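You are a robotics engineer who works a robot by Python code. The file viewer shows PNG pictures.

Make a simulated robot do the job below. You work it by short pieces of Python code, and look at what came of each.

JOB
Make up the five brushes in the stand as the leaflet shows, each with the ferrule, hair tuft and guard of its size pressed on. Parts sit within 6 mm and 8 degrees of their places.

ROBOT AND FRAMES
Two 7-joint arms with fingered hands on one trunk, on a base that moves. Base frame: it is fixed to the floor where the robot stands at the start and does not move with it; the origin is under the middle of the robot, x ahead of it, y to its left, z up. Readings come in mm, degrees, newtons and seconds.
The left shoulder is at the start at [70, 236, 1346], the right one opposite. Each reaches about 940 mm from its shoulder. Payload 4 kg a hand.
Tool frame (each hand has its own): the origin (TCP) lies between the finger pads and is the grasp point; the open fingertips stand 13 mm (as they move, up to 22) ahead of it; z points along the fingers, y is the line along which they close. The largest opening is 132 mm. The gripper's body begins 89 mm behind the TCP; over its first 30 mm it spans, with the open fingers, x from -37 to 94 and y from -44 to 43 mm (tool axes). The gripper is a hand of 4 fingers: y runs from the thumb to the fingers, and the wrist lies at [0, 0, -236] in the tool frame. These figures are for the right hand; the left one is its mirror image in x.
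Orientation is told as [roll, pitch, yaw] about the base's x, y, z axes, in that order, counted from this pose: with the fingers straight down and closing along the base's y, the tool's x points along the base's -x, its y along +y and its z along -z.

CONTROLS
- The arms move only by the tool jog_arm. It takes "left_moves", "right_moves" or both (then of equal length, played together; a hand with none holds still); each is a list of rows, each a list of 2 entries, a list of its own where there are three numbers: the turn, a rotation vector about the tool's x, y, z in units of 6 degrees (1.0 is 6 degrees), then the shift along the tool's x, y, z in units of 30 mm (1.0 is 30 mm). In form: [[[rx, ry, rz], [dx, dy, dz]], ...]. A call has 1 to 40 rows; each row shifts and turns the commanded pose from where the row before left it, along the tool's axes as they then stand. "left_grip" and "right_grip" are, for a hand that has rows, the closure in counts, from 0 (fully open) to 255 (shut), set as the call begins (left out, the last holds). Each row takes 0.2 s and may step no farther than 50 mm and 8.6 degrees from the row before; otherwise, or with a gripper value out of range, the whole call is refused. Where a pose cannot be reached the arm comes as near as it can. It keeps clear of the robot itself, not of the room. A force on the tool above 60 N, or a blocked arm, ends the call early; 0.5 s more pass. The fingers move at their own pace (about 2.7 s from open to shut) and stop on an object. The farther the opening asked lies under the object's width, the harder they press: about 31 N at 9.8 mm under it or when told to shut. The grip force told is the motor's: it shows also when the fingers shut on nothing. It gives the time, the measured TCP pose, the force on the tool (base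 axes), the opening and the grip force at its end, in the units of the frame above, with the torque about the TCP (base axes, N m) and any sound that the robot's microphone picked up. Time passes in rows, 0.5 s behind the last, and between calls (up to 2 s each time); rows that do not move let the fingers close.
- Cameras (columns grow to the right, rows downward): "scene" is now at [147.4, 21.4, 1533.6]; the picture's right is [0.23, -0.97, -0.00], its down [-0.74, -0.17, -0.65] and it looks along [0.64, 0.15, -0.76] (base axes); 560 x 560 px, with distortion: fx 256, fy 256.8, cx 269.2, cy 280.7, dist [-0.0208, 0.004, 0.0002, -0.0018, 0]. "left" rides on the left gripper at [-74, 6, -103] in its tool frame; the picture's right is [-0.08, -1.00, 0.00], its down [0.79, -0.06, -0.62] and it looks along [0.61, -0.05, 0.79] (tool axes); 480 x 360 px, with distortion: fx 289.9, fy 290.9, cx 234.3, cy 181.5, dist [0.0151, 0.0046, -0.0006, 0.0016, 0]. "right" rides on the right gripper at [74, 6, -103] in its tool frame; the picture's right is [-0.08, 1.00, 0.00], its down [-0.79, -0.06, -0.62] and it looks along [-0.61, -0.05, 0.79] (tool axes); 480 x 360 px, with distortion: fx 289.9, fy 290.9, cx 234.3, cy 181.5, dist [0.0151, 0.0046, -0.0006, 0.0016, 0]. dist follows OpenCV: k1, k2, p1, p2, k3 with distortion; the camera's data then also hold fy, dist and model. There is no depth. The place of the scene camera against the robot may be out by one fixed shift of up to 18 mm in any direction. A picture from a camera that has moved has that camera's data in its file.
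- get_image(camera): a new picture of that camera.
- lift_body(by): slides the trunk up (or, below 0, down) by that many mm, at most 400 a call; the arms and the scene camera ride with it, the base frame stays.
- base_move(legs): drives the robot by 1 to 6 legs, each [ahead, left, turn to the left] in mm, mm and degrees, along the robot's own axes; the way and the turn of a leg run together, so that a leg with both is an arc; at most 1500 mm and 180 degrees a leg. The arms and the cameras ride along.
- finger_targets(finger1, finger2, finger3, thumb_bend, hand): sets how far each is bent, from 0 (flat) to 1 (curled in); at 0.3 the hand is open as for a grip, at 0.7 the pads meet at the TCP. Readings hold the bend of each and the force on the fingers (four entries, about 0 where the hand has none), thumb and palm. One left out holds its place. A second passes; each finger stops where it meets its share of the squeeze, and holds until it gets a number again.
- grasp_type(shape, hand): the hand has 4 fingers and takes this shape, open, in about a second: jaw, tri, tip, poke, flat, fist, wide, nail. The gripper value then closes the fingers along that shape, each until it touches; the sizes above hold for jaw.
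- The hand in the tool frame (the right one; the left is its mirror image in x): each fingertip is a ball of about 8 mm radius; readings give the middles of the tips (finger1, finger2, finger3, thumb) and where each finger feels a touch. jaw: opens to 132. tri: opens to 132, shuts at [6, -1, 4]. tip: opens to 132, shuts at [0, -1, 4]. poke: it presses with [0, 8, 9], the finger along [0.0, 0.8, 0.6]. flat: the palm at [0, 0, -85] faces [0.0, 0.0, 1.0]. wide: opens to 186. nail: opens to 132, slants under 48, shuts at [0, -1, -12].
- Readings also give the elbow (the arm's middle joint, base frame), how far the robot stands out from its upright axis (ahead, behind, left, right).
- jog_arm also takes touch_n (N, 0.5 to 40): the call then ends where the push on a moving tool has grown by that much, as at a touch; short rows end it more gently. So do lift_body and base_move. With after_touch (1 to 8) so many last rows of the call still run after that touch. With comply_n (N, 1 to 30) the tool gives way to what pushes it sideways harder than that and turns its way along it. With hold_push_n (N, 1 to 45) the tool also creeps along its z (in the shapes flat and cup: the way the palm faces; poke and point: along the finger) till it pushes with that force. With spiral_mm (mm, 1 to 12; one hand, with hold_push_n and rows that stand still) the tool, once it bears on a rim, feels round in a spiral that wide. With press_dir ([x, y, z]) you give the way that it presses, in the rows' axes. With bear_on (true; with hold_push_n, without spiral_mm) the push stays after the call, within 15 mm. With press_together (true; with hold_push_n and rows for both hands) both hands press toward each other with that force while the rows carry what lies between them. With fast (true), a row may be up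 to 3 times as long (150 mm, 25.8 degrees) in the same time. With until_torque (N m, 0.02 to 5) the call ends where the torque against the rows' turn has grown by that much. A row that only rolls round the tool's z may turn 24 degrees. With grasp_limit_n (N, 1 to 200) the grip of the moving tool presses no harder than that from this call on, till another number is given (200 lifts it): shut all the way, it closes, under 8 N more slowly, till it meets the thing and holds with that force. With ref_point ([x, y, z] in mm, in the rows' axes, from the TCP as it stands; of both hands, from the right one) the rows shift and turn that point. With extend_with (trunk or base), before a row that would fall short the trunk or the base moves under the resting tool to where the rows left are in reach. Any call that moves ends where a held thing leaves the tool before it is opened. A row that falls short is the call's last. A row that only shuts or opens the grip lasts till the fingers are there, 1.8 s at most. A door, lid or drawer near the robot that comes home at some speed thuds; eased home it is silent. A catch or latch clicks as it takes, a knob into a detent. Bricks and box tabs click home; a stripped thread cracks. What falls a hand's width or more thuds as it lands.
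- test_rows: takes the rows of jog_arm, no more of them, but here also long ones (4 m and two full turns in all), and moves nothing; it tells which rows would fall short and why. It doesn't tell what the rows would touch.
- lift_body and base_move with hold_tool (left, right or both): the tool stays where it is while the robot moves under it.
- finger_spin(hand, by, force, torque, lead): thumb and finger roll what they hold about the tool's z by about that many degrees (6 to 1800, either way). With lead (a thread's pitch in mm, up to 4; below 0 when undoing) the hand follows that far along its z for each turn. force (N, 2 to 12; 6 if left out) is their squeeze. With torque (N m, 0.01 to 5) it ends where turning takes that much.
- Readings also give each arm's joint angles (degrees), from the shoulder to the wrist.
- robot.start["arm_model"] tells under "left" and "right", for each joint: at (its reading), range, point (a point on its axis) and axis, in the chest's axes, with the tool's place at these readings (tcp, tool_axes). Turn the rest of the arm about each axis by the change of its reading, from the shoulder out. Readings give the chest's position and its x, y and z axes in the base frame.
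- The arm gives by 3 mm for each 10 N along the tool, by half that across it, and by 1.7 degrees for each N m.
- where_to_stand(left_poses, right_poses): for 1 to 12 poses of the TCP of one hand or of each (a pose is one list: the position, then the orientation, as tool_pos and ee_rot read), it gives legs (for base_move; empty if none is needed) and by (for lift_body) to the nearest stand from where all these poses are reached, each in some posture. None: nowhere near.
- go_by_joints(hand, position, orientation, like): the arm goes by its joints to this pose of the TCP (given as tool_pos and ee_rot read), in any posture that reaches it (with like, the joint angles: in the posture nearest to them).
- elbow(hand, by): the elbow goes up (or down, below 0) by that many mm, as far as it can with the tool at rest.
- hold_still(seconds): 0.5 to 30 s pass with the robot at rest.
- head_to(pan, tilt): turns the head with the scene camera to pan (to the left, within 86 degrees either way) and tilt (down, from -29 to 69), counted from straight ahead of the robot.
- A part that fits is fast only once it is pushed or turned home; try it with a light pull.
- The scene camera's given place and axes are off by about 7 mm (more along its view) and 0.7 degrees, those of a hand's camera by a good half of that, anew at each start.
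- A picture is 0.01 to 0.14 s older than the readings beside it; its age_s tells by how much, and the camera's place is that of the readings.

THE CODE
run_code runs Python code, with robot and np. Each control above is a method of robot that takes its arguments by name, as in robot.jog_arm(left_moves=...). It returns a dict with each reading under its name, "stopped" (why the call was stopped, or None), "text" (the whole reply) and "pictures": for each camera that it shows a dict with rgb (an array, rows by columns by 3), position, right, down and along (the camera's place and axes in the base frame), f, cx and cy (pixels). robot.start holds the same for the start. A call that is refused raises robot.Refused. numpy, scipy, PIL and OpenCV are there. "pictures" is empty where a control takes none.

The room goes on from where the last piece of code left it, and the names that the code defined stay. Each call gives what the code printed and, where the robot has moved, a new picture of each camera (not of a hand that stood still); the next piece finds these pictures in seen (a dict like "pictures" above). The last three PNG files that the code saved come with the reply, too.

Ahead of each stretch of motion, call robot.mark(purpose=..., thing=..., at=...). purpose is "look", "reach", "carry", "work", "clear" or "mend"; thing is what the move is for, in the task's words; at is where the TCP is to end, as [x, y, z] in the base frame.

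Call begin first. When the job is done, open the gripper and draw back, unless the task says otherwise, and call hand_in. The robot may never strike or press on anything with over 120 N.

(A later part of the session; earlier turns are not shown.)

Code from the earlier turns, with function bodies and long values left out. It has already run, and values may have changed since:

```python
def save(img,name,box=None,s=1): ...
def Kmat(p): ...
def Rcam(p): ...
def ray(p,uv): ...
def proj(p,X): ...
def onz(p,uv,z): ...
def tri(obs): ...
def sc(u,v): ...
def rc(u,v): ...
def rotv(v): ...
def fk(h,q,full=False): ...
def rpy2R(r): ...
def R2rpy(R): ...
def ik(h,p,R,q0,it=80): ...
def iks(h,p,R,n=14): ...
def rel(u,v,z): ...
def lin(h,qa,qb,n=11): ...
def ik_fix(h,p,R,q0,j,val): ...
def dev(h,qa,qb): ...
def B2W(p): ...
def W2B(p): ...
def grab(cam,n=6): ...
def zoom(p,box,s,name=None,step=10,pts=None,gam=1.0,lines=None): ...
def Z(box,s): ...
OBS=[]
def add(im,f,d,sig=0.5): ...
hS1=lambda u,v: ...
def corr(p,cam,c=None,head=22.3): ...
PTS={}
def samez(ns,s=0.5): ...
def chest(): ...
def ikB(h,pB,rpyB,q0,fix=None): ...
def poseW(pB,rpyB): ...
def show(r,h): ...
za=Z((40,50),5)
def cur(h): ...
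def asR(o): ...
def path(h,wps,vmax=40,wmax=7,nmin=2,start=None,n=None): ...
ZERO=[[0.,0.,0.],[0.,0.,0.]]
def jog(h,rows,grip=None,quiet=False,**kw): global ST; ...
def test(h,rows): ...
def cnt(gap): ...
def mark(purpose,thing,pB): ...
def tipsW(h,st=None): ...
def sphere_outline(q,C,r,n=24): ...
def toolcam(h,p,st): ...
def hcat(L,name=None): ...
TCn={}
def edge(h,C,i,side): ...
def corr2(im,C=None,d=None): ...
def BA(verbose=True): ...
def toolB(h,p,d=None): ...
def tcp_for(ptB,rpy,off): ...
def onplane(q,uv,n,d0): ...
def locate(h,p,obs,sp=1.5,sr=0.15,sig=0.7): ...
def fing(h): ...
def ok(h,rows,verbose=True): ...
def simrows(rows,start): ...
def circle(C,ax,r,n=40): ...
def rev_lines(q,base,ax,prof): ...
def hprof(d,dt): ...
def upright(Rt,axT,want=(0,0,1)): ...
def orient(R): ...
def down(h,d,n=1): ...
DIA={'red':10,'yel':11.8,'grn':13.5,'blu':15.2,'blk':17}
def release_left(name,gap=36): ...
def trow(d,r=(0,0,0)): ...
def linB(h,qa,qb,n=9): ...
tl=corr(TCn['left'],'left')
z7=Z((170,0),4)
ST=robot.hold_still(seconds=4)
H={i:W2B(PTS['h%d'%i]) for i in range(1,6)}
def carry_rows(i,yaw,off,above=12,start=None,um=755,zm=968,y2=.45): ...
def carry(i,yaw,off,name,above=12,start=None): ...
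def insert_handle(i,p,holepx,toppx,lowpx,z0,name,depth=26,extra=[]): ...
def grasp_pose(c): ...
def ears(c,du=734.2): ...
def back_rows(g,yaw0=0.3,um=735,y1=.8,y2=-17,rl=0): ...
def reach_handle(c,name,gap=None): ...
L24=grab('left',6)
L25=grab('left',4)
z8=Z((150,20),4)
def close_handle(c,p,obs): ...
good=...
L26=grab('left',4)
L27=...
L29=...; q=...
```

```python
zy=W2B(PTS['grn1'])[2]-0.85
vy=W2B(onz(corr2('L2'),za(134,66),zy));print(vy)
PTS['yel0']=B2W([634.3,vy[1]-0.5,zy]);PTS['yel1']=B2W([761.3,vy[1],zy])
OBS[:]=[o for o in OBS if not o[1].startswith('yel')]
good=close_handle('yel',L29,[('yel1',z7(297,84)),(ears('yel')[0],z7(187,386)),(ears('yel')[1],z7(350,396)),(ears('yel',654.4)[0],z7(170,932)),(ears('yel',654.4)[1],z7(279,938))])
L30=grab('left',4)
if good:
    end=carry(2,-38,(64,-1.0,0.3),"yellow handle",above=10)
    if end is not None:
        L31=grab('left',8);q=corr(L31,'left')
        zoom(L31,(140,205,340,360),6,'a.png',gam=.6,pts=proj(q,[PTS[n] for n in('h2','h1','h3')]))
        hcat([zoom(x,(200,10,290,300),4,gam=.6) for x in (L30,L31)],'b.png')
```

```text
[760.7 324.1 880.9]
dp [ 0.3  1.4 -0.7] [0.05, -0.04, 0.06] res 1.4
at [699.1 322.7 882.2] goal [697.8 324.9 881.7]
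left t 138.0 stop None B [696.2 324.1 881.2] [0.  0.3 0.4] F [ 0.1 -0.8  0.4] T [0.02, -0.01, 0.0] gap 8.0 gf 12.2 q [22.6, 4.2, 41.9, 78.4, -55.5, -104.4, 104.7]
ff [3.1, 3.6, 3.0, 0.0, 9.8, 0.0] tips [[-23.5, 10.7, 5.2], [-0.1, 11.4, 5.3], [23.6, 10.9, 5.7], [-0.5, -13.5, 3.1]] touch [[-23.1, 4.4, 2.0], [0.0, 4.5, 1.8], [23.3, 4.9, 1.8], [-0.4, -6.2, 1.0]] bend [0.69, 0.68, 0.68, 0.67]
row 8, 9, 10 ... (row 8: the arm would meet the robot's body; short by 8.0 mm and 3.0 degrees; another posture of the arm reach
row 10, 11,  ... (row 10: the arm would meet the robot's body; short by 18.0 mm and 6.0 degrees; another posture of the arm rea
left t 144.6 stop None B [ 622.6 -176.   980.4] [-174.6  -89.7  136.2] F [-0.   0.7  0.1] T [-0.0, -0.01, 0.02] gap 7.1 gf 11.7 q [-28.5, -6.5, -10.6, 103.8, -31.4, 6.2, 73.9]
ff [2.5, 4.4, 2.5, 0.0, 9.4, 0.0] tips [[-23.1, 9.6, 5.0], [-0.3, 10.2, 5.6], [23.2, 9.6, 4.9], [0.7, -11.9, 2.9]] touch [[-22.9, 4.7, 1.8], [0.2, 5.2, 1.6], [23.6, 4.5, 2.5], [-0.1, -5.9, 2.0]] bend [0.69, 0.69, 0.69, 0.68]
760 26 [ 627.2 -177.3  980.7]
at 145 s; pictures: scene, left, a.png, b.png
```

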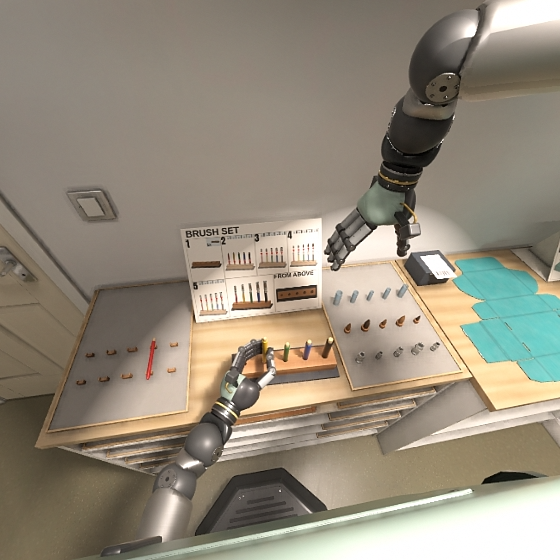

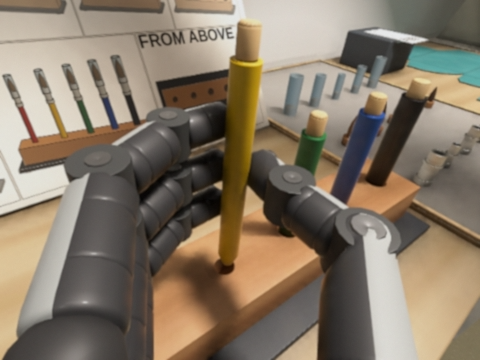

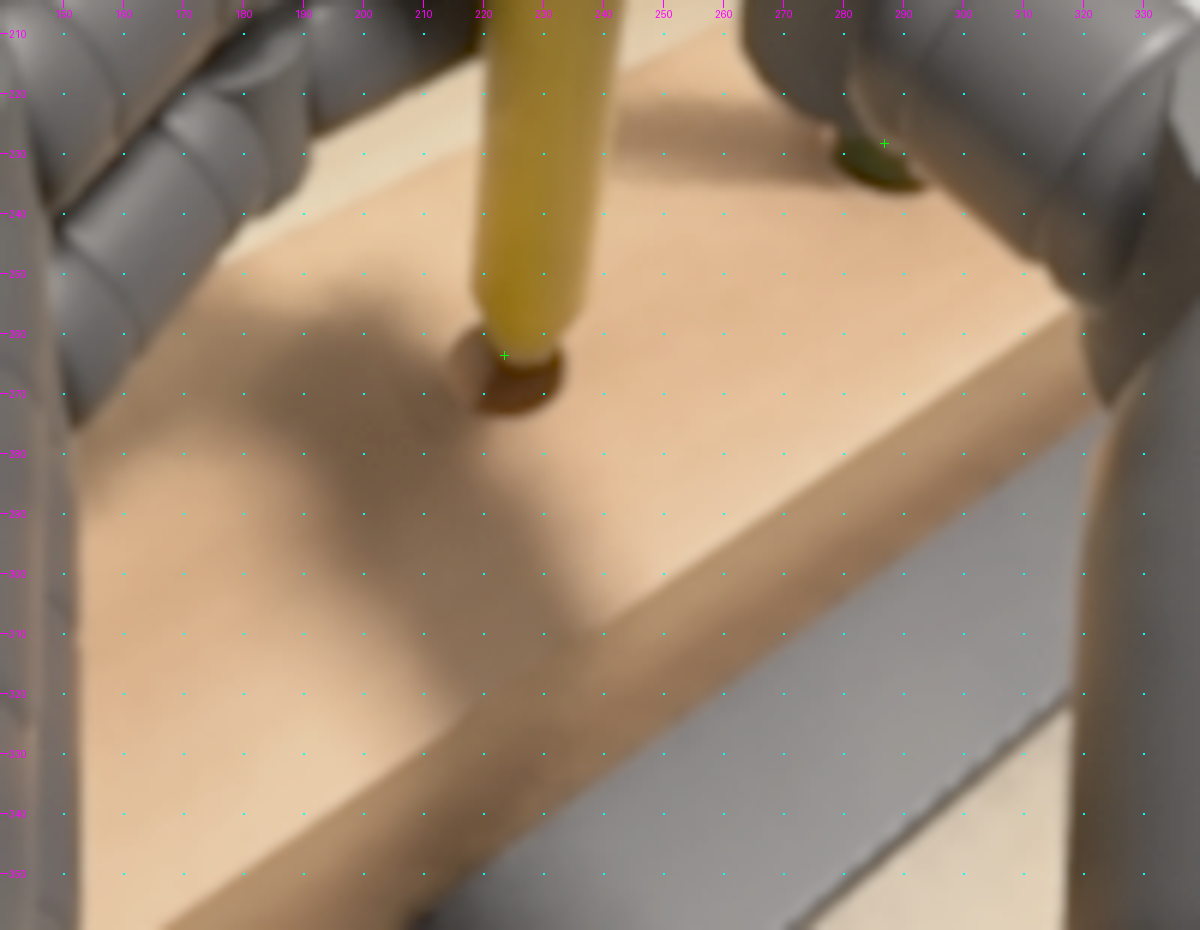

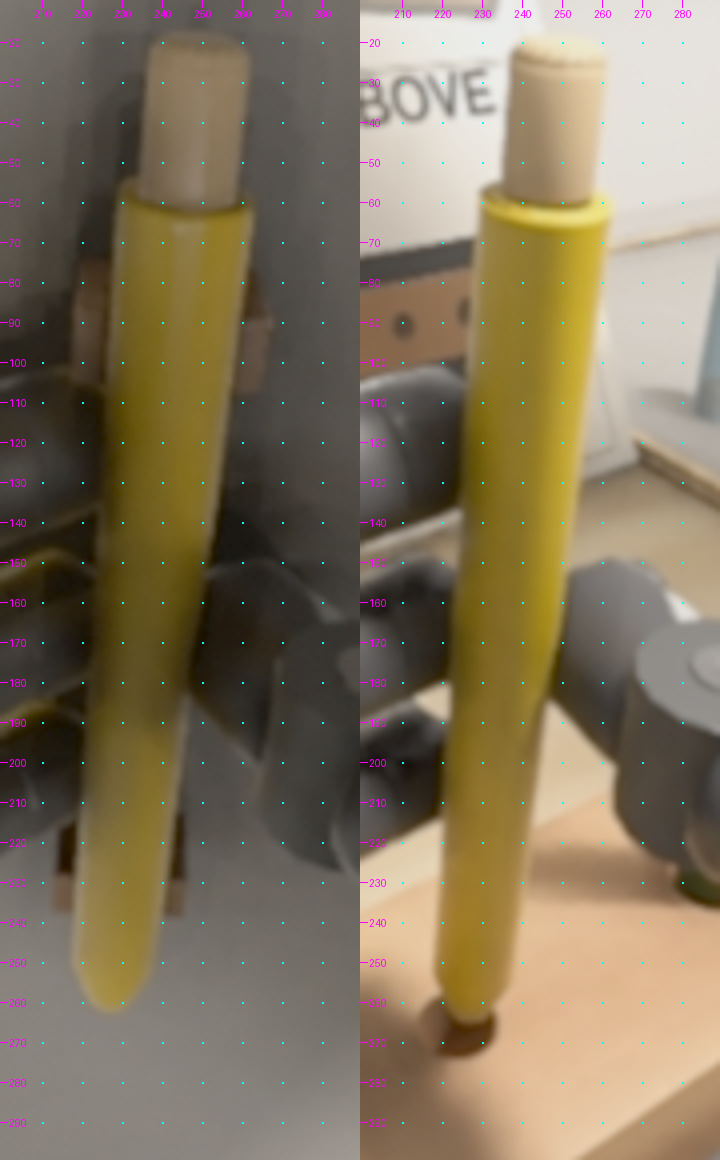

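```python
DIA_=11.8
insert_handle(2,L31,(223.8,265.7),(249.0,21.0),(227.7,252.5),-2.0,"yellow handle",depth=25)
if ST['stopped'] is None and ST['left_tool_pos'][2]<952:
    release_left("yellow handle",30)
    L32=grab('left',6)
    g=reach_handle('red',"red handle")
    L33=grab('left',4);q=corr(L33,'left')
    zoom(L33,(170,0,310,290),4,'a.png',gam=.55,pts=proj(q,[PTS['red1'],PTS['reds'],PTS['red0'],*ears('red'),*ears('red',654.4)]))
    zoom(L32,(150,10,450,260),4,'b.png',gam=.8,step=20)
```

```text
dp [ 0.7 -0.3  0.5] [-0.01, -0.05, 0.01] res 0.1
foot [64.1 -0.4 -2. ] hole [74.6  1.1  2.2] ax [-1.0, -0.003, 0.0] predicted foot px [[226.8 264.5]]
left t 147.1 stop None B [ 627.9 -177.8  946.6] [-170.1  -89.7  131.8] F [-0.8 -0.7  0.9] T [-0.02, -0.0, -0.01] gap 7.1 gf 11.4 q [-25.3, -6.0, -10.3, 96.0, -31.4, 10.9, 72.2]
ff [2.6, 4.3, 2.2, 0.1, 9.3, 0.0] tips [[-23.1, 9.6, 5.0], [-0.3, 10.2, 5.6], [22.6, 9.3, 4.7], [0.7, -11.9, 2.9]] touch [[-22.8, 4.6, 2.1], [-0.1, 4.5, 2.2], [22.8, 4.7, 2.1], [0.7, -5.5, 0.8]] bend [0.69, 0.69, 0.69, 0.68]
[ 628.7 -179.   945.8]
left t 149.6 stop None B [ 605.  -159.   950.3] [-38.5 -90.    0. ] F [ 0.8 -0.2  0.4] T [-0.02, 0.02, -0.01] gap 29.5 gf 0.1 q [-29.5, -4.1, -9.2, 99.9, -32.5, 11.9, 73.1]
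left t 153.8 stop None B [696.5 146.5 883.3] [0.1 0.  0.2] F [ 0.6 -0.1  0.6] T [0.02, 0.01, -0.04] gap 29.6 gf 0.0 q [9.4, 2.0, 2.1, 94.7, 6.1, -104.1, 82.3]
[697.8 145.9 881.2] 0
at 154 s; pictures: scene, left, a.png, b.png
```

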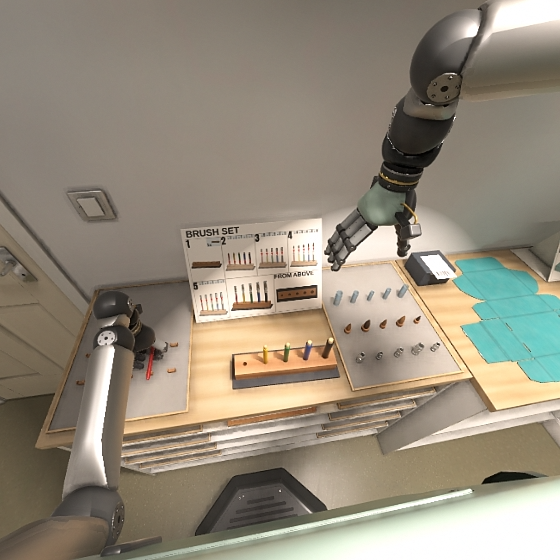

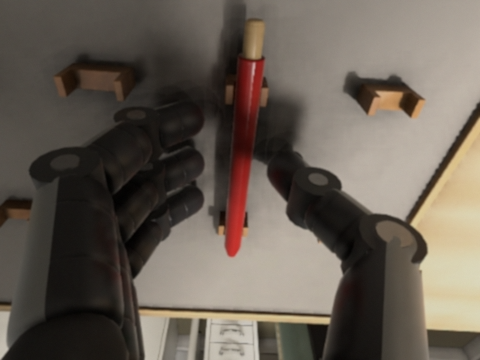

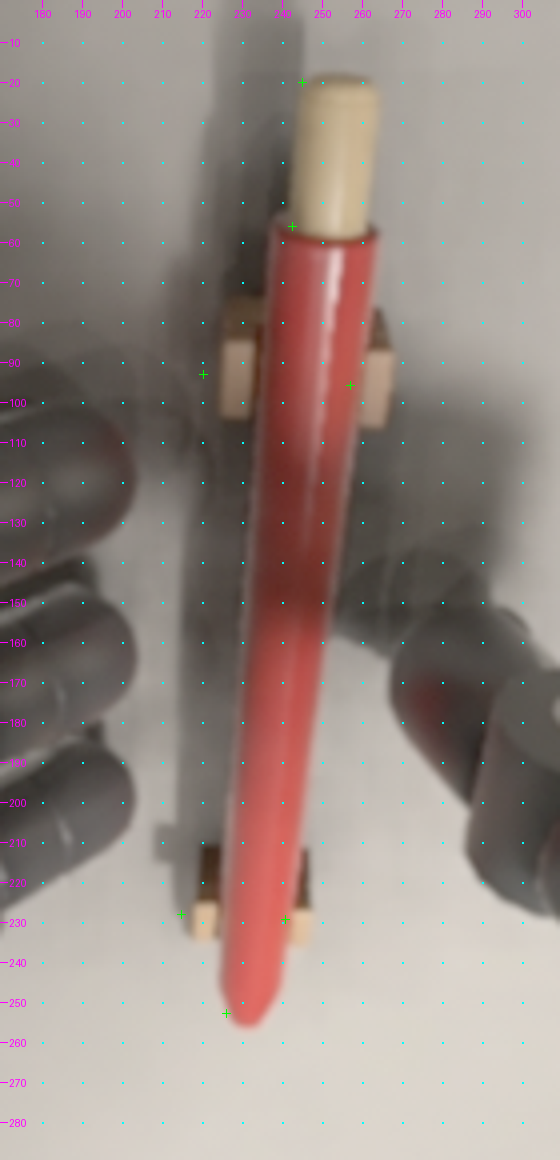

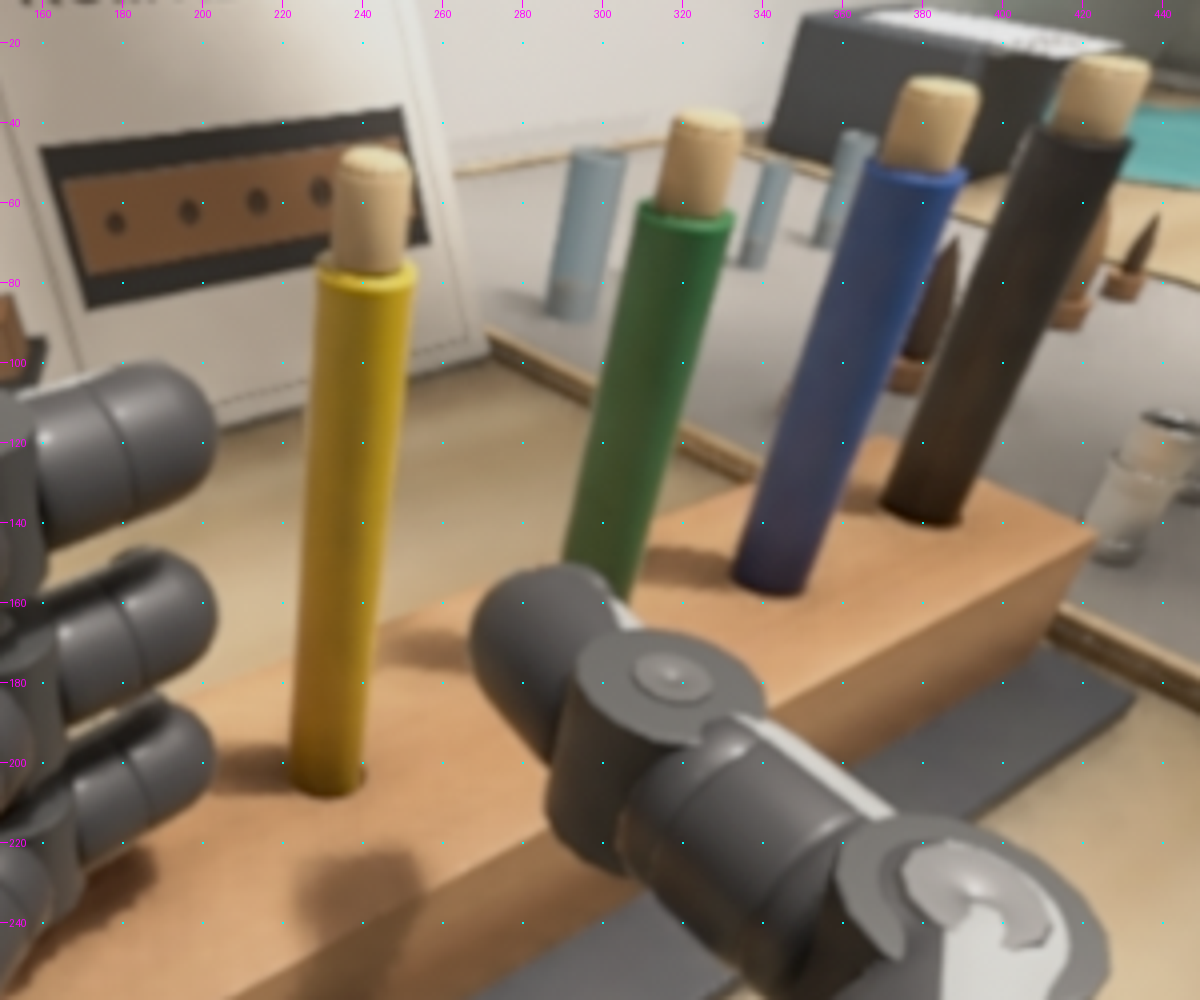

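```python
def close_handle(c,p,obs,dz=0,f=12):
    (pt,Rt),d=locate('left',p,obs,sp=1.5)
    g=grasp_pose(c)+[0,0,dz];print('at',pt,'goal',g)
    rows=path('left',[(g,(0,0,0.2))],start=(pt,Rt),n=2)+[ZERO]*5
    jog('left',rows,grip=255,grasp_limit_n=f);fing('left')
    ff=ST['left_finger forces'];return ff[4]>6 and min(ff[:3])>1.0
good=close_handle('red',L33,[('red1',z7(340,82)),('reds',z7(324,230)),(ears('red')[0],z7(237,379)),(ears('red')[1],z7(376,389)),(ears('red',654.4)[0],z7(205,920)),(ears('red',654.4)[1],z7(300,928))],dz=0.4,f=10)
L34=grab('left',4)
if good:
    end=carry(1,-36,(64,-0.8,1.0),"red handle",above=10)
    if end is not None:
        L35=grab('left',8);q=corr(L35,'left')
        zoom(L35,(140,205,340,360),6,'a.png',gam=.6,pts=proj(q,[PTS[n] for n in('h2','h1','h3')]))
        hcat([zoom(x,(200,10,290,300),4,gam=.6) for x in (L34,L35)],'b.png')
```

```text
dp [-0.4  2.8 -1.1] [0.07, -0.02, 0.05] res 1.4
at [698.7 147.6 883. ] goal [697.8 145.9 881.6]
left t 155.7 stop None B [696.1 145.  881.9] [-0.3  0.   0.2] F [ 0.1 -0.1  0.2] T [0.03, 0.01, -0.03] gap 5.4 gf 10.0 q [9.2, 1.5, 2.4, 94.7, 6.1, -104.0, 81.9]
ff [2.7, 2.5, 3.3, 0.1, 8.6, 0.0] tips [[-22.3, 11.3, 4.9], [0.3, 10.9, 4.9], [22.5, 10.5, 6.5], [-0.1, -12.2, 2.3]] touch [[-22.5, 4.9, 2.7], [0.1, 4.4, 3.5], [22.8, 4.9, 4.4], [0.3, -4.8, 2.8]] bend [0.68, 0.68, 0.68, 0.68]
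left t 161.0 stop None B [ 627.2 -122.6  979.7] [ 47.3 -89.8 -83.4] F [0.5 0.2 0.1] T [-0.02, 0.01, 0.03] gap 6.0 gf 9.9 q [-29.8, -7.1, -2.0, 105.9, -37.5, 6.6, 75.7]
ff [3.3, 2.3, 3.3, 0.0, 9.1, 0.0] tips [[-23.9, 10.8, 4.7], [0.3, 10.9, 4.9], [22.5, 10.5, 6.5], [-0.1, -12.2, 2.3]] touch [[-23.3, 4.9, 2.8], [-0.2, 5.4, 3.0], [22.6, 4.5, 3.8], [0.0, -5.3, 3.1]] bend [0.69, 0.69, 0.69, 0.68]
730 21 [ 628.5 -121.1  980.6]
at 161 s; pictures: scene, left, a.png, b.png
```

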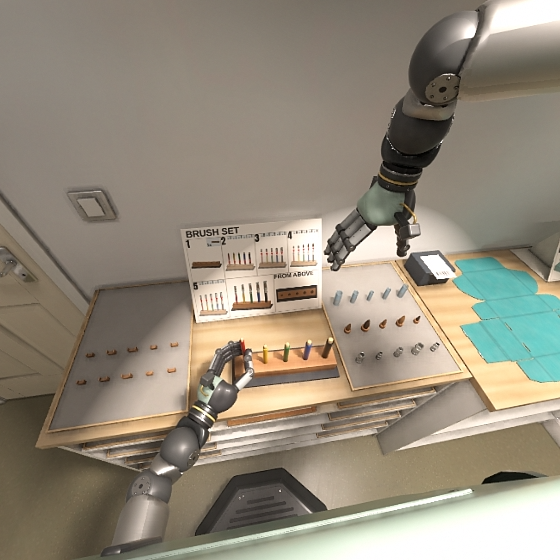

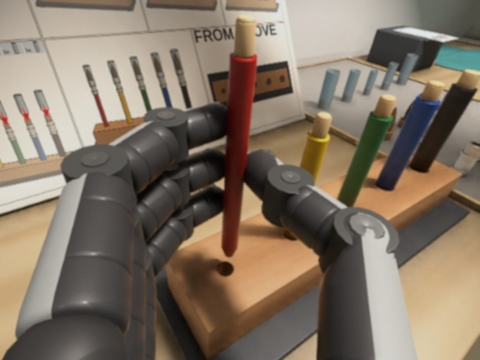

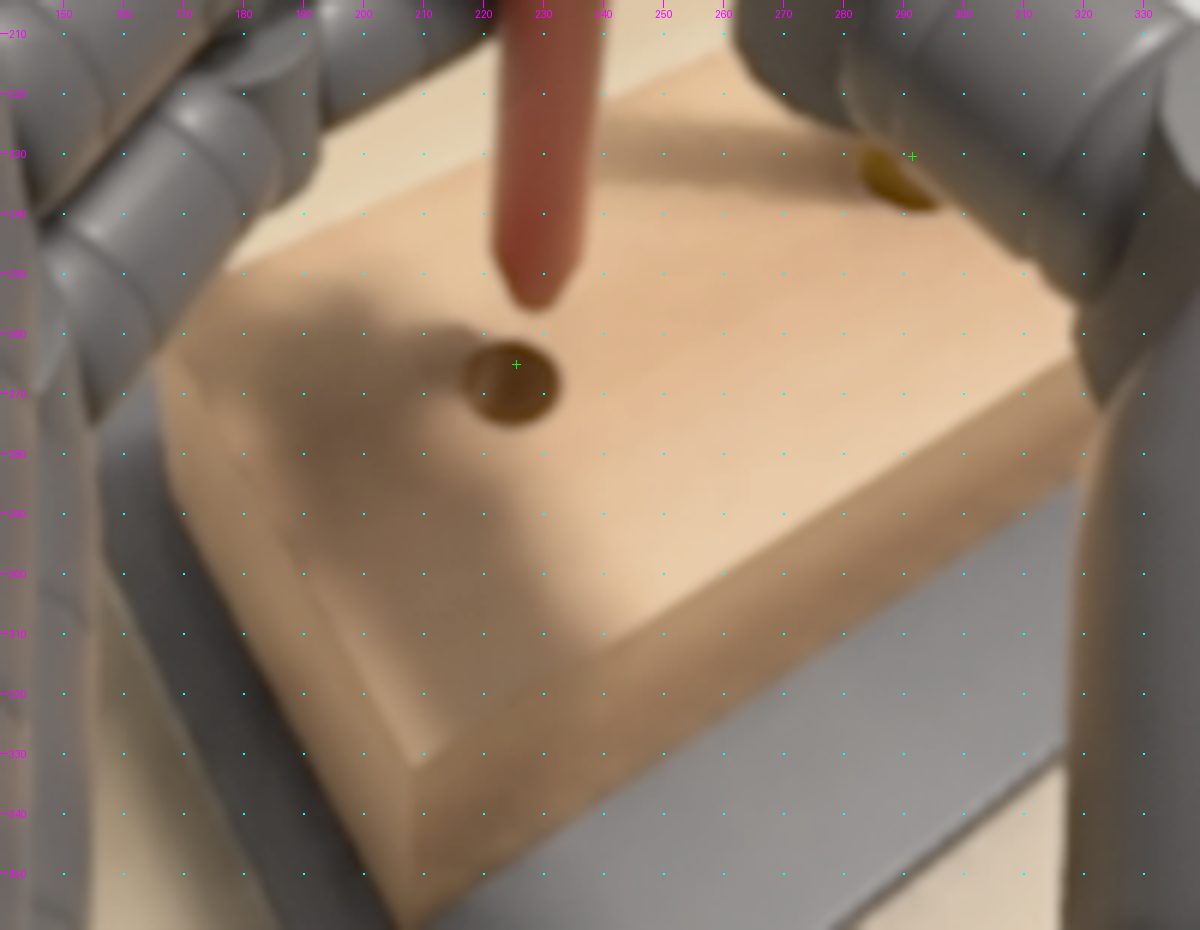

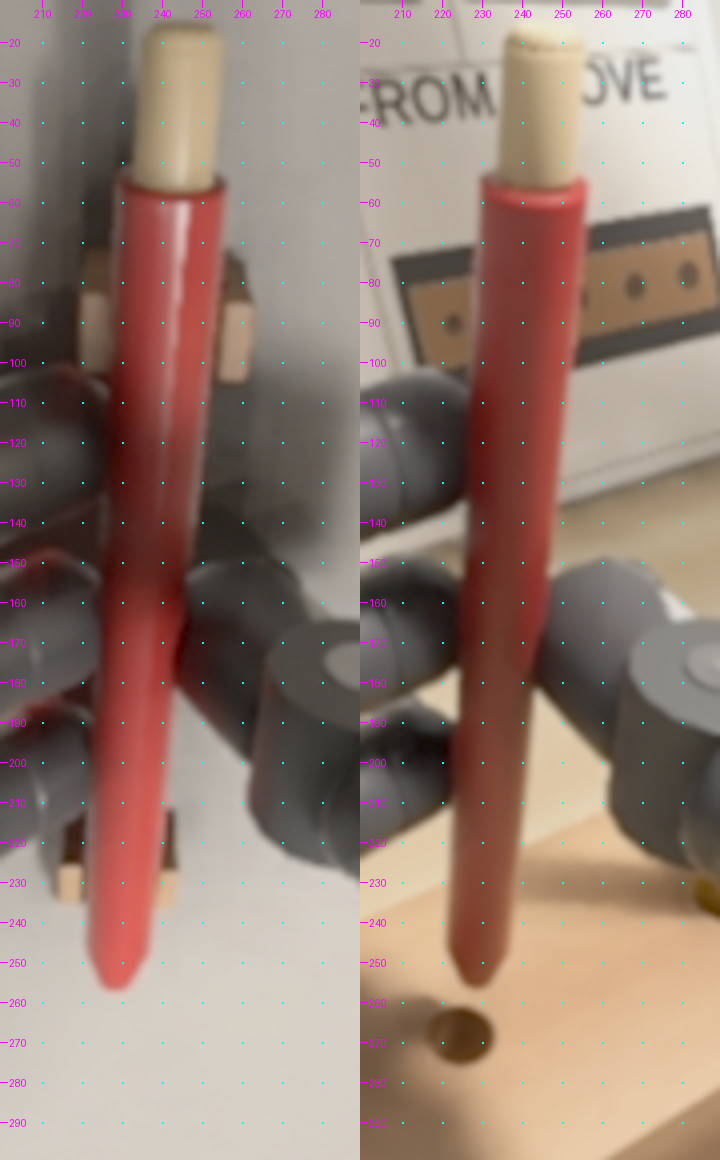

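```python
DIA_=10
for z0 in np.arange(0,5,.5):
    a=onplane(tl,(245.6,18.3),(0,0,1),z0);c=onplane(tl,(229.2,246),(0,0,1),z0);ax=(a-c)/np.linalg.norm(a-c)
    if proj(tl,a-ax*127+[0,0,-2])[0,1]<256.2: break
print(z0)
insert_handle(1,L35,(224.6,268.3),(245.6,18.3),(229.2,246),z0,"red handle",depth=25,extra=[('sFL',(208.6,332.0))])
L36=grab('left',6)
poses={'fA':(607,-453,895),'fE':(607,-693,890),'gA':(817,-452,915),'gE':(817,-693,910),'h1f':(628,-122,1015),'h1g':(628,-122,1120),'h5f':(620,-345,1020),'h5g':(620,-345,1140)}
for vb,zc in((-121,1300),(-200,1300),(-240,1300),(-240,1350),(-240,1250),(-280,1300)):
    print(vb,zc)
    for n,pp in poses.items():
        q,e,a,m=ik('right',np.array(pp,float)-[184,vb,zc],rpy2R((0,0,85)),[100,30,-115,90,-70,15,-20]);print('   ',n,q,round(e),round(m))
```

```text
4.0
dp [ 0.2 -1.2  1. ] [-0.05, -0.07, 0.04] res 0.5
foot [64.4 -1.4  4. ] hole [73.9  0.9  0.1] ax [-1.0, 0.012, 0.0] predicted foot px [[228.6 255.9]]
left t 163.6 stop None B [ 625.7 -119.   945.5] [  91.1  -89.3 -127.3] F [-0.3 -0.2  0.4] T [0.02, -0.03, 0.06] gap 5.7 gf 10.3 q [-27.7, -5.8, -1.8, 98.8, -37.6, 11.7, 73.0]
ff [2.7, 2.7, 3.2, 0.1, 8.8, 0.0] tips [[-22.8, 11.3, 4.8], [0.3, 10.9, 4.9], [22.5, 10.5, 6.5], [-0.1, -12.2, 2.3]] touch [[-23.4, 6.1, 2.9], [0.1, 5.5, 2.6], [22.7, 4.0, 4.2], [0.1, -5.2, 3.4]] bend [0.68, 0.69, 0.69, 0.68]
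[ 626.  -119.5  946. ]
-121 1300
    fA [  89.8   64.  -107.8  115.9  -73.8   -7.7  -34.2] 0 10
    fE [ 78.5  80.5 -94.4  86.8 -74.4  -1.  -78.7] 0 10
    gA [  93.    34.3 -112.8   62.7  -72.3   11.9  -55.3] 0 12
    gE [  87.2   30.2 -147.    19.3  -54.6   55.2  -75.6] 25 0
    h1f [ 113.8    9.5 -113.   107.6  -65.1   17.    12. ] 0 19
    h1g [ 127.9   10.4 -111.2  107.4  -65.4   31.7   11.8] 0 19
    h5f [ 116.5   46.2 -117.5  123.4  -73.7   11.   -10.6] 0 10
    h5g [ 136.2   43.9 -119.8  122.   -76.8   29.5  -12.1] 0 7
-200 1300
    fA [  92.5   52.  -111.8  118.6  -71.8   -7.8  -19.9] 0 12
    fE [ 80.4  78.6 -96.6  99.7 -74.7  -4.4 -64.4] 0 9
    gA [  93.6   27.7 -113.4   66.   -71.4   11.8  -45.4] 0 13
    gE [  88.9   36.7 -114.9   35.8  -73.9   19.9  -82.9] 0 10
    h1f [ 113.    -2.9 -111.7   96.3  -64.7   20.5   14.4] 0 19
    h1g [ 127.3   -1.9 -110.1   96.2  -64.3   34.9   14.5] 0 20
    h5f [ 115.6   33.2 -115.7  121.5  -69.6   12.6    0.7] 0 14
    h5g [ 133.4   32.7 -115.3  120.2  -71.7   31.    -0.6] 0 12
-240 1300
    fA [  93.5   45.2 -113.1  118.7  -70.7   -7.4  -13.2] 0 13
    fE [ 82.3  76.3 -98.9 104.8 -74.7  -5.8 -57.1] 0 9
    gA [  93.8   23.5 -113.7   66.1  -71.    12.2  -41.2] 0 13
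    gE [  90.    38.5 -112.3   46.3  -73.7   15.3  -75.1] 0 10
    h1f [ 112.4   -9.3 -111.2   89.2  -65.2   22.6   14.3] 0 14
    h1g [ 127.1   -8.4 -110.    89.3  -64.2   37.1   14.7] 0 15
    h5f [ 115.3   26.6 -114.8  119.2  -67.9   13.7    5.3] 0 16
    h5g [ 132.4   26.7 -113.5  118.   -69.5   31.7    4.1] 0 14
-240 1350
    fA [  83.7   44.7 -109.8  113.5  -69.3  -13.4  -17.9] 0 15
    fE [ 71.2  74.  -94.3 100.4 -69.   -8.9 -60. ] 0 15
    gA [  86.4   22.4 -109.7   60.6  -70.     7.4  -45. ] 0 14
    gE [  82.8   35.7 -108.2   39.1  -71.1   13.4  -78.5] 0 13
    h1f [ 104.8   -9.8 -111.8   87.   -66.4   16.    12.3] 0 13
    h1g [ 120.3   -8.7 -110.4   90.   -64.4   30.1   15.2] 0 14
    h5f [ 107.5   26.2 -115.1  117.3  -67.7    6.5    3.8] 0 16
    h5g [ 125.5   26.9 -113.9  119.5  -68.6   24.2    5.5] 0 15
-240 1250
    fA [ 103.1   45.4 -115.3  122.7  -71.7   -0.6   -9.8] 0 12
    fE [  94.7   77.6 -104.3  108.   -80.6   -1.9  -54.9] 0 3
    gA [ 100.9   23.8 -117.3   69.7  -72.    17.3  -38.7] 0 12
    gE [  97.5   39.5 -117.2   50.5  -76.1   18.7  -73.1] 0 8
    h1f [ 119.6   -8.8 -110.5   90.   -64.5   29.4   15.1] 0 14
    h1g [ 133.5   -8.5 -110.1   87.1  -64.3   44.4   13. ] 0 15
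    h5f [ 122.7   26.8 -114.2  119.7  -68.3   21.1    5.7] 0 16
    h5g [ 139.    25.9 -113.8  115.   -70.9   39.3    1.5] 0 13
-280 1300
    fA [  94.3   38.2 -113.9  117.9  -69.5   -6.6   -7.2] 0 14
    fE [  84.5   73.1 -101.7  109.2  -74.6   -6.9  -49.7] 0 9
    gA [  93.8   18.9 -114.    65.1  -70.7   12.8  -37.5] 0 13
    gE [  91.    38.2 -112.    53.4  -73.2   13.2  -68. ] 0 11
    h1f [ 111.8  -16.  -111.    80.9  -66.1   25.    13.3] 0 7
    h1g [ 127.   -15.3 -110.5   81.2  -64.2   40.    14.1] 0 8
    h5f [ 115.1   20.  -113.9  116.   -66.4   14.9    9.2] 0 18
    h5g [ 131.6   20.7 -112.1  114.9  -67.7   32.6    8. ] 0 16
at 164 s; pictures: scene, left
```

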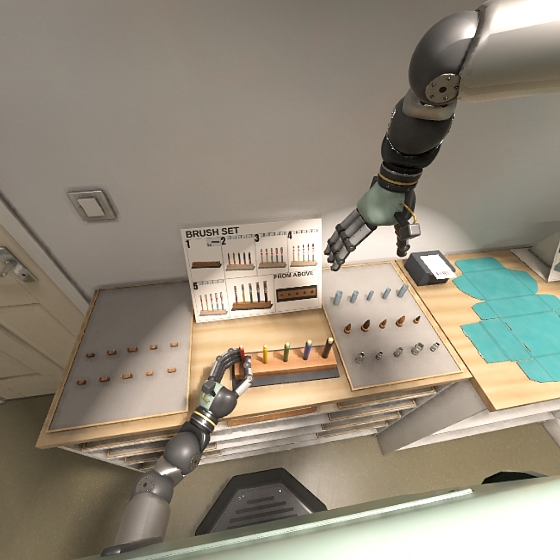

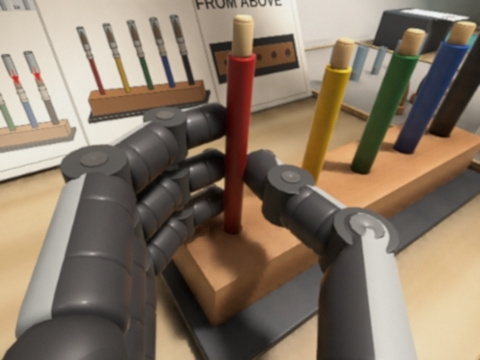

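```python
for u,v,z,pit,yaw in((470,-11,1050,-95,-25),(470,-30,1050,-95,-22),(480,-20,1050,-95,-30),(470,-60,1050,-95,-15)):
    print(ikB('left',(u,v,z),(0,pit,yaw),ST['left_joint angles']))
    p,R=cur('left')
    rows=path('left',[(p-R[:,2]*45+[0,0,8],R),((u,v,z),(0,pit,yaw))]);print(len(rows),ok('left',rows))
    Rt_=rpy2R((0,pit,yaw));t=corr(TCn['left'],'left')
    print([proj(t,Rt_.T@(np.array([H[i][0],H[i][1],zz])-[u,v-119,z-50]))[0].round().tolist() for i in(1,3,5) for zz in(995,1065)])
```

```text
(array([-61. ,  18.3, -12.9, 126.6,  -3.2,  30.7,  85.9]), np.float64(1.8474111129762605e-13), np.float64(2.175289730896747e-14), np.float64(4.984913935157522))
8 True
[[148.0, 87.0], [138.0, -11.0], [262.0, 82.0], [271.0, -1.0], [348.0, 78.0], [369.0, 5.0]]
(array([-51.3,  31.5, -36. , 125.6,  25.4,  29. ,  88.9]), np.float64(2.1691928285568092e-13), np.float64(2.3029398249362493e-14), np.float64(14.701904634917696))
8 True
[[135.0, 87.0], [122.0, -12.0], [254.0, 84.0], [263.0, -2.0], [347.0, 81.0], [369.0, 5.0]]
(array([-59. ,  13.6,  -5.7, 126.4, -16.9,  28.1,  85.3]), np.float64(2.0147363782652157e-13), np.float64(9.722313298105311e-15), np.float64(6.989986323760377))
8 True
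[[123.0, 93.0], [107.0, -13.0], [243.0, 84.0], [250.0, -2.0], [329.0, 77.0], [347.0, 3.0]]
(array([-39.1,  30.3, -57. , 122.1,  46.7,  27.1,  86.6]), np.float64(4.143749752024443e-13), np.float64(3.881947514215276e-14), np.float64(21.946005479299785))
8 True
[[121.0, 86.0], [107.0, -14.0], [247.0, 87.0], [255.0, -2.0], [351.0, 87.0], [375.0, 6.0]]
at 164 s; pictures: scene
```

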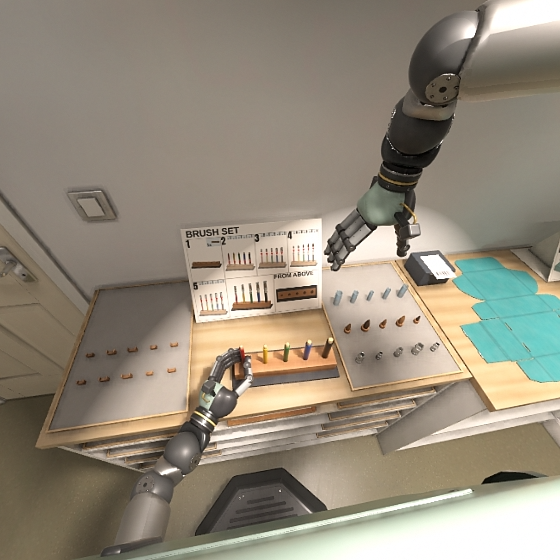

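```python
u,v,z,pit,yaw=(452,-30,1076,-108,-20)
print(ikB('left',(u,v,z),(0,pit,yaw),ST['left_joint angles']))
Rt_=rpy2R((0,pit,yaw));t=corr(TCn['left'],'left')
print([proj(t,Rt_.T@(np.array([H[i][0],H[i][1],zz])-[u,v-119,z-50]))[0].round().tolist() for i in(1,3,5) for zz in(995,1100)])
p,R=cur('left')
rows=path('left',[((u,v,z),(0,pit,yaw))],start=(p-R[:,2]*30+[0,0,4],R))
if ok('left',path('left',[(p-R[:,2]*30+[0,0,4],R)],n=3)+rows):
    release_left("red handle",28)
    L37=grab('left',6)
    mark("clear","red handle",(u,v,z))
    jog('left',path('left',[((u,v,z),(0,pit,yaw))]),grip=0)
    zoom(L37,(150,0,480,260),4,'b.png',gam=.8,step=20)
```

```text
(array([-54.6,  22.7, -29.2, 120.4,  15.1,  46.5,  85.2]), np.float64(2.382173337059642e-13), np.float64(3.9133436036070456e-14), np.float64(11.372046753342168))
[[143.0, 147.0], [138.0, 27.0], [247.0, 145.0], [256.0, 41.0], [331.0, 144.0], [348.0, 51.0]]
left t 166.1 stop None B [ 600.9 -100.1  950.2] [  87.3  -89.2 -123.4] F [-0.7  1.3  0.8] T [0.01, 0.05, 0.0] gap 27.9 gf 0.0 q [-31.8, -4.3, -0.4, 102.3, -38.8, 13.1, 74.1]
left t 168.0 stop None B [ 453.4  -30.5 1075.3] [179.7 -72.1 160.4] F [-0.2 -0.5 -0.1] T [0.02, 0.01, 0.0] gap 131.4 gf 0.1 q [-61.6, -8.3, 2.1, 119.3, -39.5, 44.4, 67.0]
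at 168 s; pictures: scene, left, b.png
```

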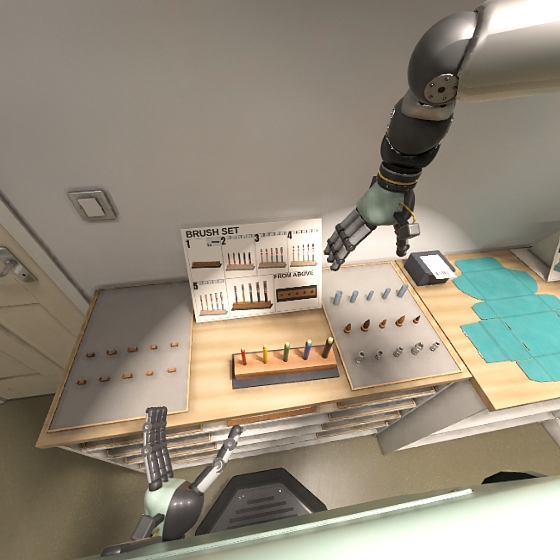

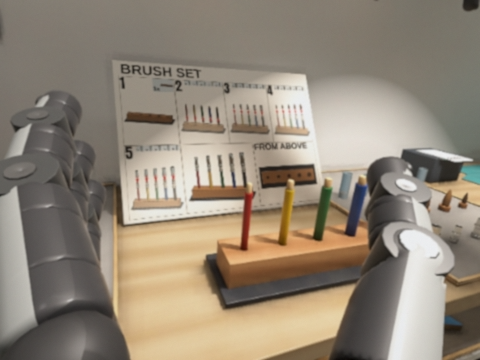

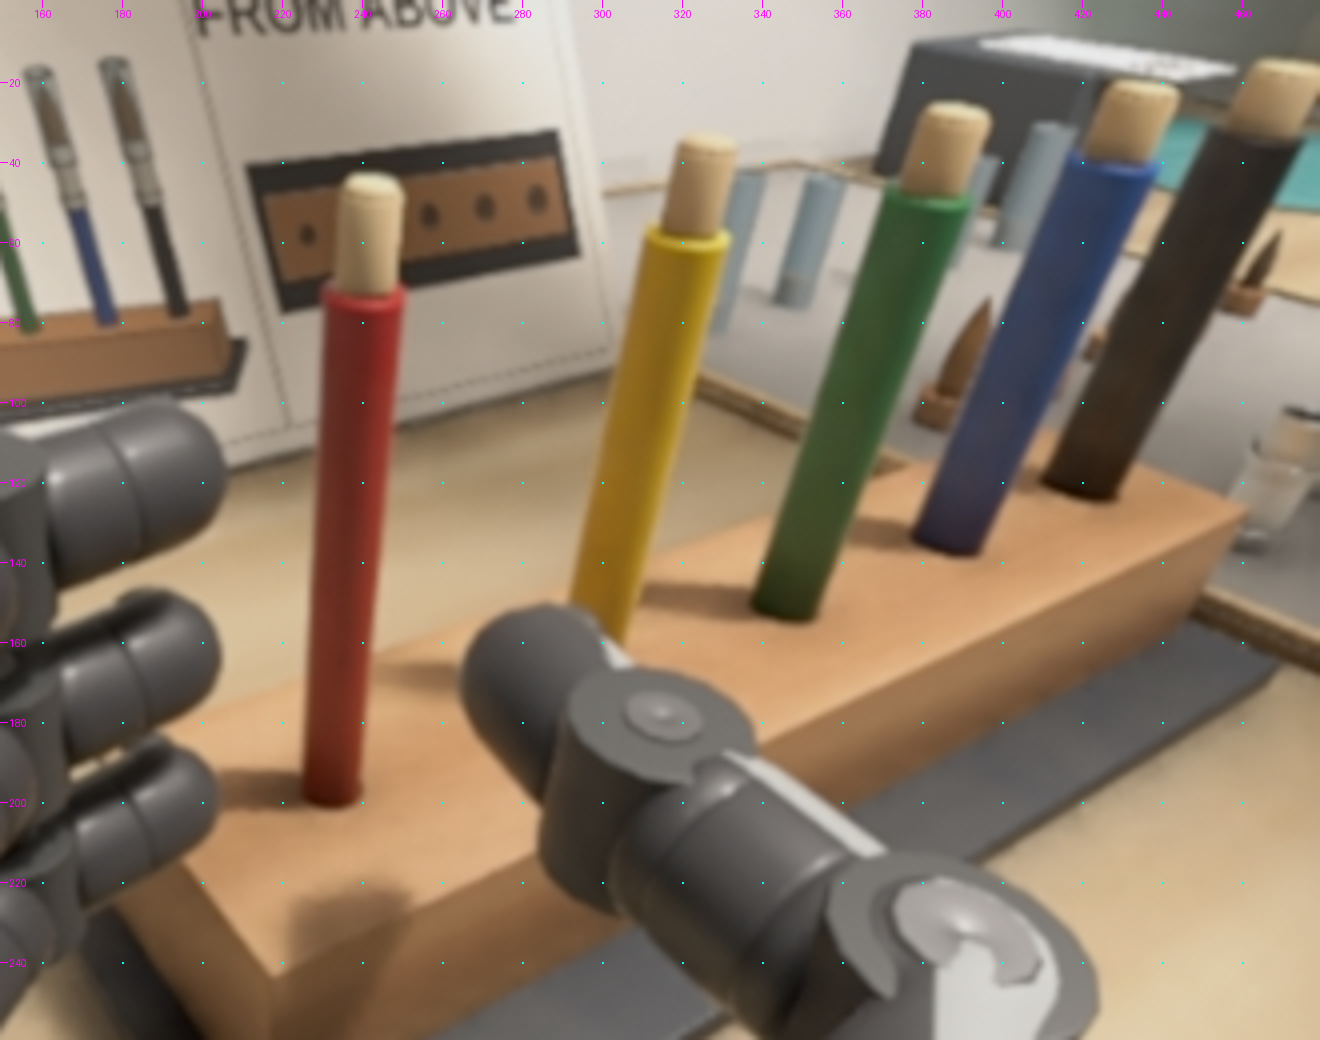

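```python
L38=grab('left',6);S3=grab('scene',4)
mark("reach","ferrules",(672,-510,1183))
ST=robot.base_move(legs=[[0,-119,0]]);print(ST['robot x, y, heading'],ST['stopped'])
ST=robot.lift_body(by=-50);show(ST,'left');show(ST,'right');print(W2B(chest()[0]))
qR,e,a,m=ikB('right',(607,-453,990),(0,0,88),[90,45,-112,118,-70,0,-15]);print(qR,e,m)
linB('right',ST['right_joint angles'],qR)
L39=grab('left',8);R3=grab('right',6)
```

```text
[256.5, -150.6, 22.3] None
left t 171.1 stop None B [ 451.5 -147.6 1024.5] [-179.6  -71.8  159.6] F [-0.8 -0.1  0.9] T [0.01, -0.02, 0.0] gap 131.6 gf 0.0 q [-61.3, -8.2, 2.1, 118.8, -39.5, 44.8, 67.1]
right t 171.1 stop None B [ 671.5 -510.3 1183.5] [ 0.1  0.2 -0.5] F [-0.  -0.3  0.2] T [-0.02, -0.04, 0.0] gap 131.7 gf 0.1 q [-38.9, 140.0, 44.7, 111.4, -69.0, 31.4, 62.1]
[ 180.4 -239.9 1352.7]
[ 101.7   44.6 -115.1  121.2  -71.4   -1.3  -13.9] 2.604892696897332e-13 12.552312345827943
0.0 [ 667.1 -509.7 1185.4] [ 0.  0. -1.] el [ 436.3 -683.2 1557.4]
0.12 [ 650.4 -639.4 1198.9] [ 0.1 -0.  -1. ] el [ 350.8 -741.6 1551.9]
0.25 [ 611.  -708.4 1167.8] [ 0.1  0.1 -1. ] el [ 283.8 -786.5 1505.9]
0.38 [ 585.3 -706.5 1106.7] [ 0.2  0.2 -1. ] el [ 253.4 -814.4 1435.2]
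0.5 [ 583.6 -645.7 1047.2] [ 0.1  0.3 -0.9] el [ 266.6 -823.5 1362.7]
0.62 [ 591.8 -555.4 1010.3] [ 0.1  0.4 -0.9] el [ 317.4 -814.1 1311.7]
0.75 [ 594.4 -473.2  994.1] [-0.   0.4 -0.9] el [ 389.  -788.3 1298.5]
0.88 [ 593.4 -432.8  986.8] [-0.1  0.3 -1. ] el [ 459.3 -749.4 1328.2]
1.0 [ 607. -453.  990.] [ 0.  0. -1.] el [ 507.6 -700.9 1394.6]
at 171 s; pictures: scene, right, left
```

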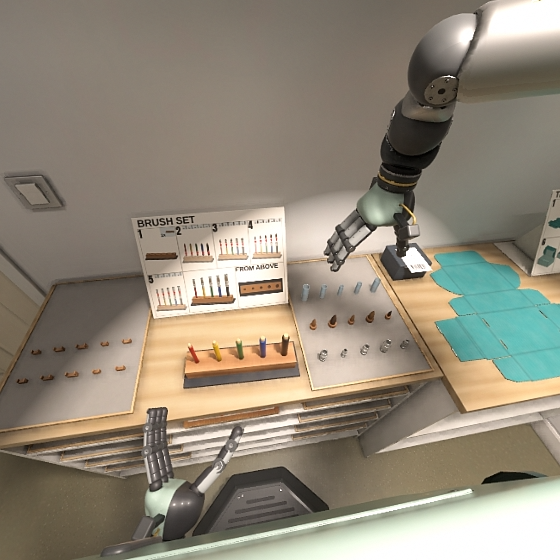

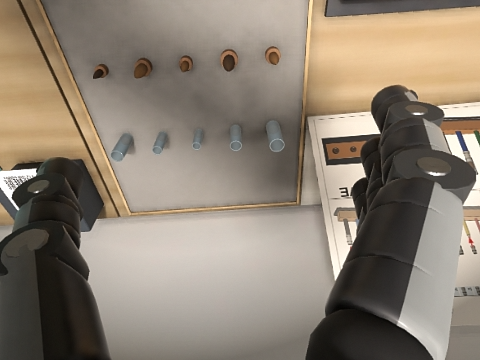

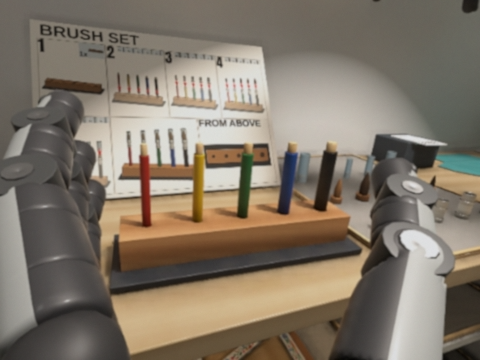

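```python
mark("reach","ferrule for the blue brush",(607,-453,895))
ST=robot.grasp_type(shape='tip',hand='right');fing('right')
tgt=(607,-500,1000)
qR,e,a,m=ikB('right',tgt,(0,0,90),[90,45,-112,118,-70,0,-15]);print(qR,e,m)
p,o=poseW(tgt,(0,0,90))
try:
    ST=robot.go_by_joints(hand='right',position=p,orientation=o,like=[float(x) for x in qR]);show(ST,'right');fing('right')
except robot.Refused as ex: print('REFUSED',ex)
R4=grab('right',6)
```

```text
ff [0.1, 0.0, 0.0, 0.0, 0.0, 0.0] tips [[23.5, 99.6, -9.9], [-0.5, 73.6, 5.0], [-22.8, 100.1, -10.0], [0.2, -76.2, 3.6]] touch None bend [0.04, 0.3, 0.04, 0.25]
[ 103.3   52.6 -115.   121.7  -73.7   -0.5  -23.1] 2.898457019905882e-13 10.32935443017763
right t 177.8 stop None B [ 609.3 -500.2  997.5] [-0.  -0.2 90.2] F [-0.6  0.  -0.2] T [0.03, -0.01, -0.01] gap 131.7 gf 0.1 q [101.4, 53.6, -112.1, 122.2, -75.3, -1.1, -23.2]
ff [0.0, 0.1, 0.1, 0.1, 0.0, 0.1] tips [[23.3, 101.8, -12.0], [-0.5, 73.6, 5.0], [-22.8, 102.5, -10.9], [0.2, -76.2, 3.6]] touch None bend [0.01, 0.3, 0.01, 0.3]
at 178 s; pictures: scene, right
```

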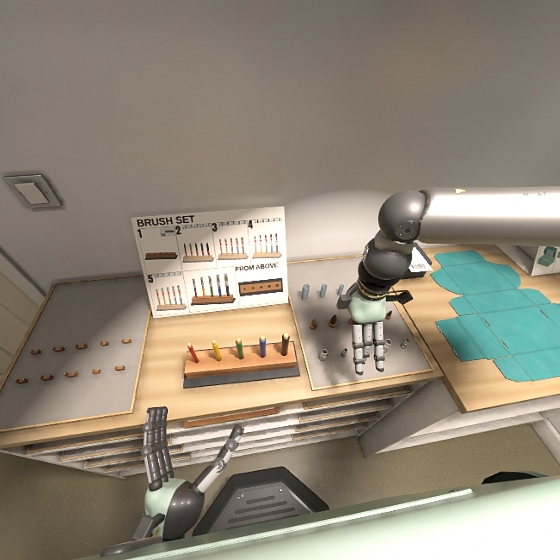

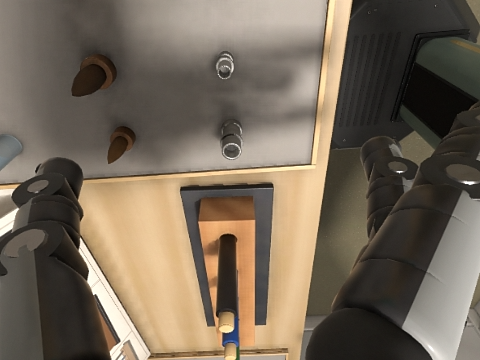

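```python
q=corr(R4,'right')
zoom(R4,(190,40,280,175),8,'a.png',gam=.8,pts=proj(q,[PTS[n] for n in('fA','fB')]))
zoom(R4,(160,150,330,360),5,'b.png',gam=.8,pts=proj(q,[PTS[n] for n in('mBR','mFR','sBR','sFR','RtFL','mBL','mFL')]+[B2W([H[i][0],H[i][1],995.4]) for i in(4,5)]))
q=corr(L39,'left')
zoom(L39,(100,130,370,300),5,'c.png',gam=.8,pts=proj(q,[PTS[n] for n in('mFR','sFR','sFL','sBL','mFL')]+[B2W([H[i][0],H[i][1],995.4]) for i in H]))
```

```text
at 178 s; pictures: a.png, b.png, c.png
```

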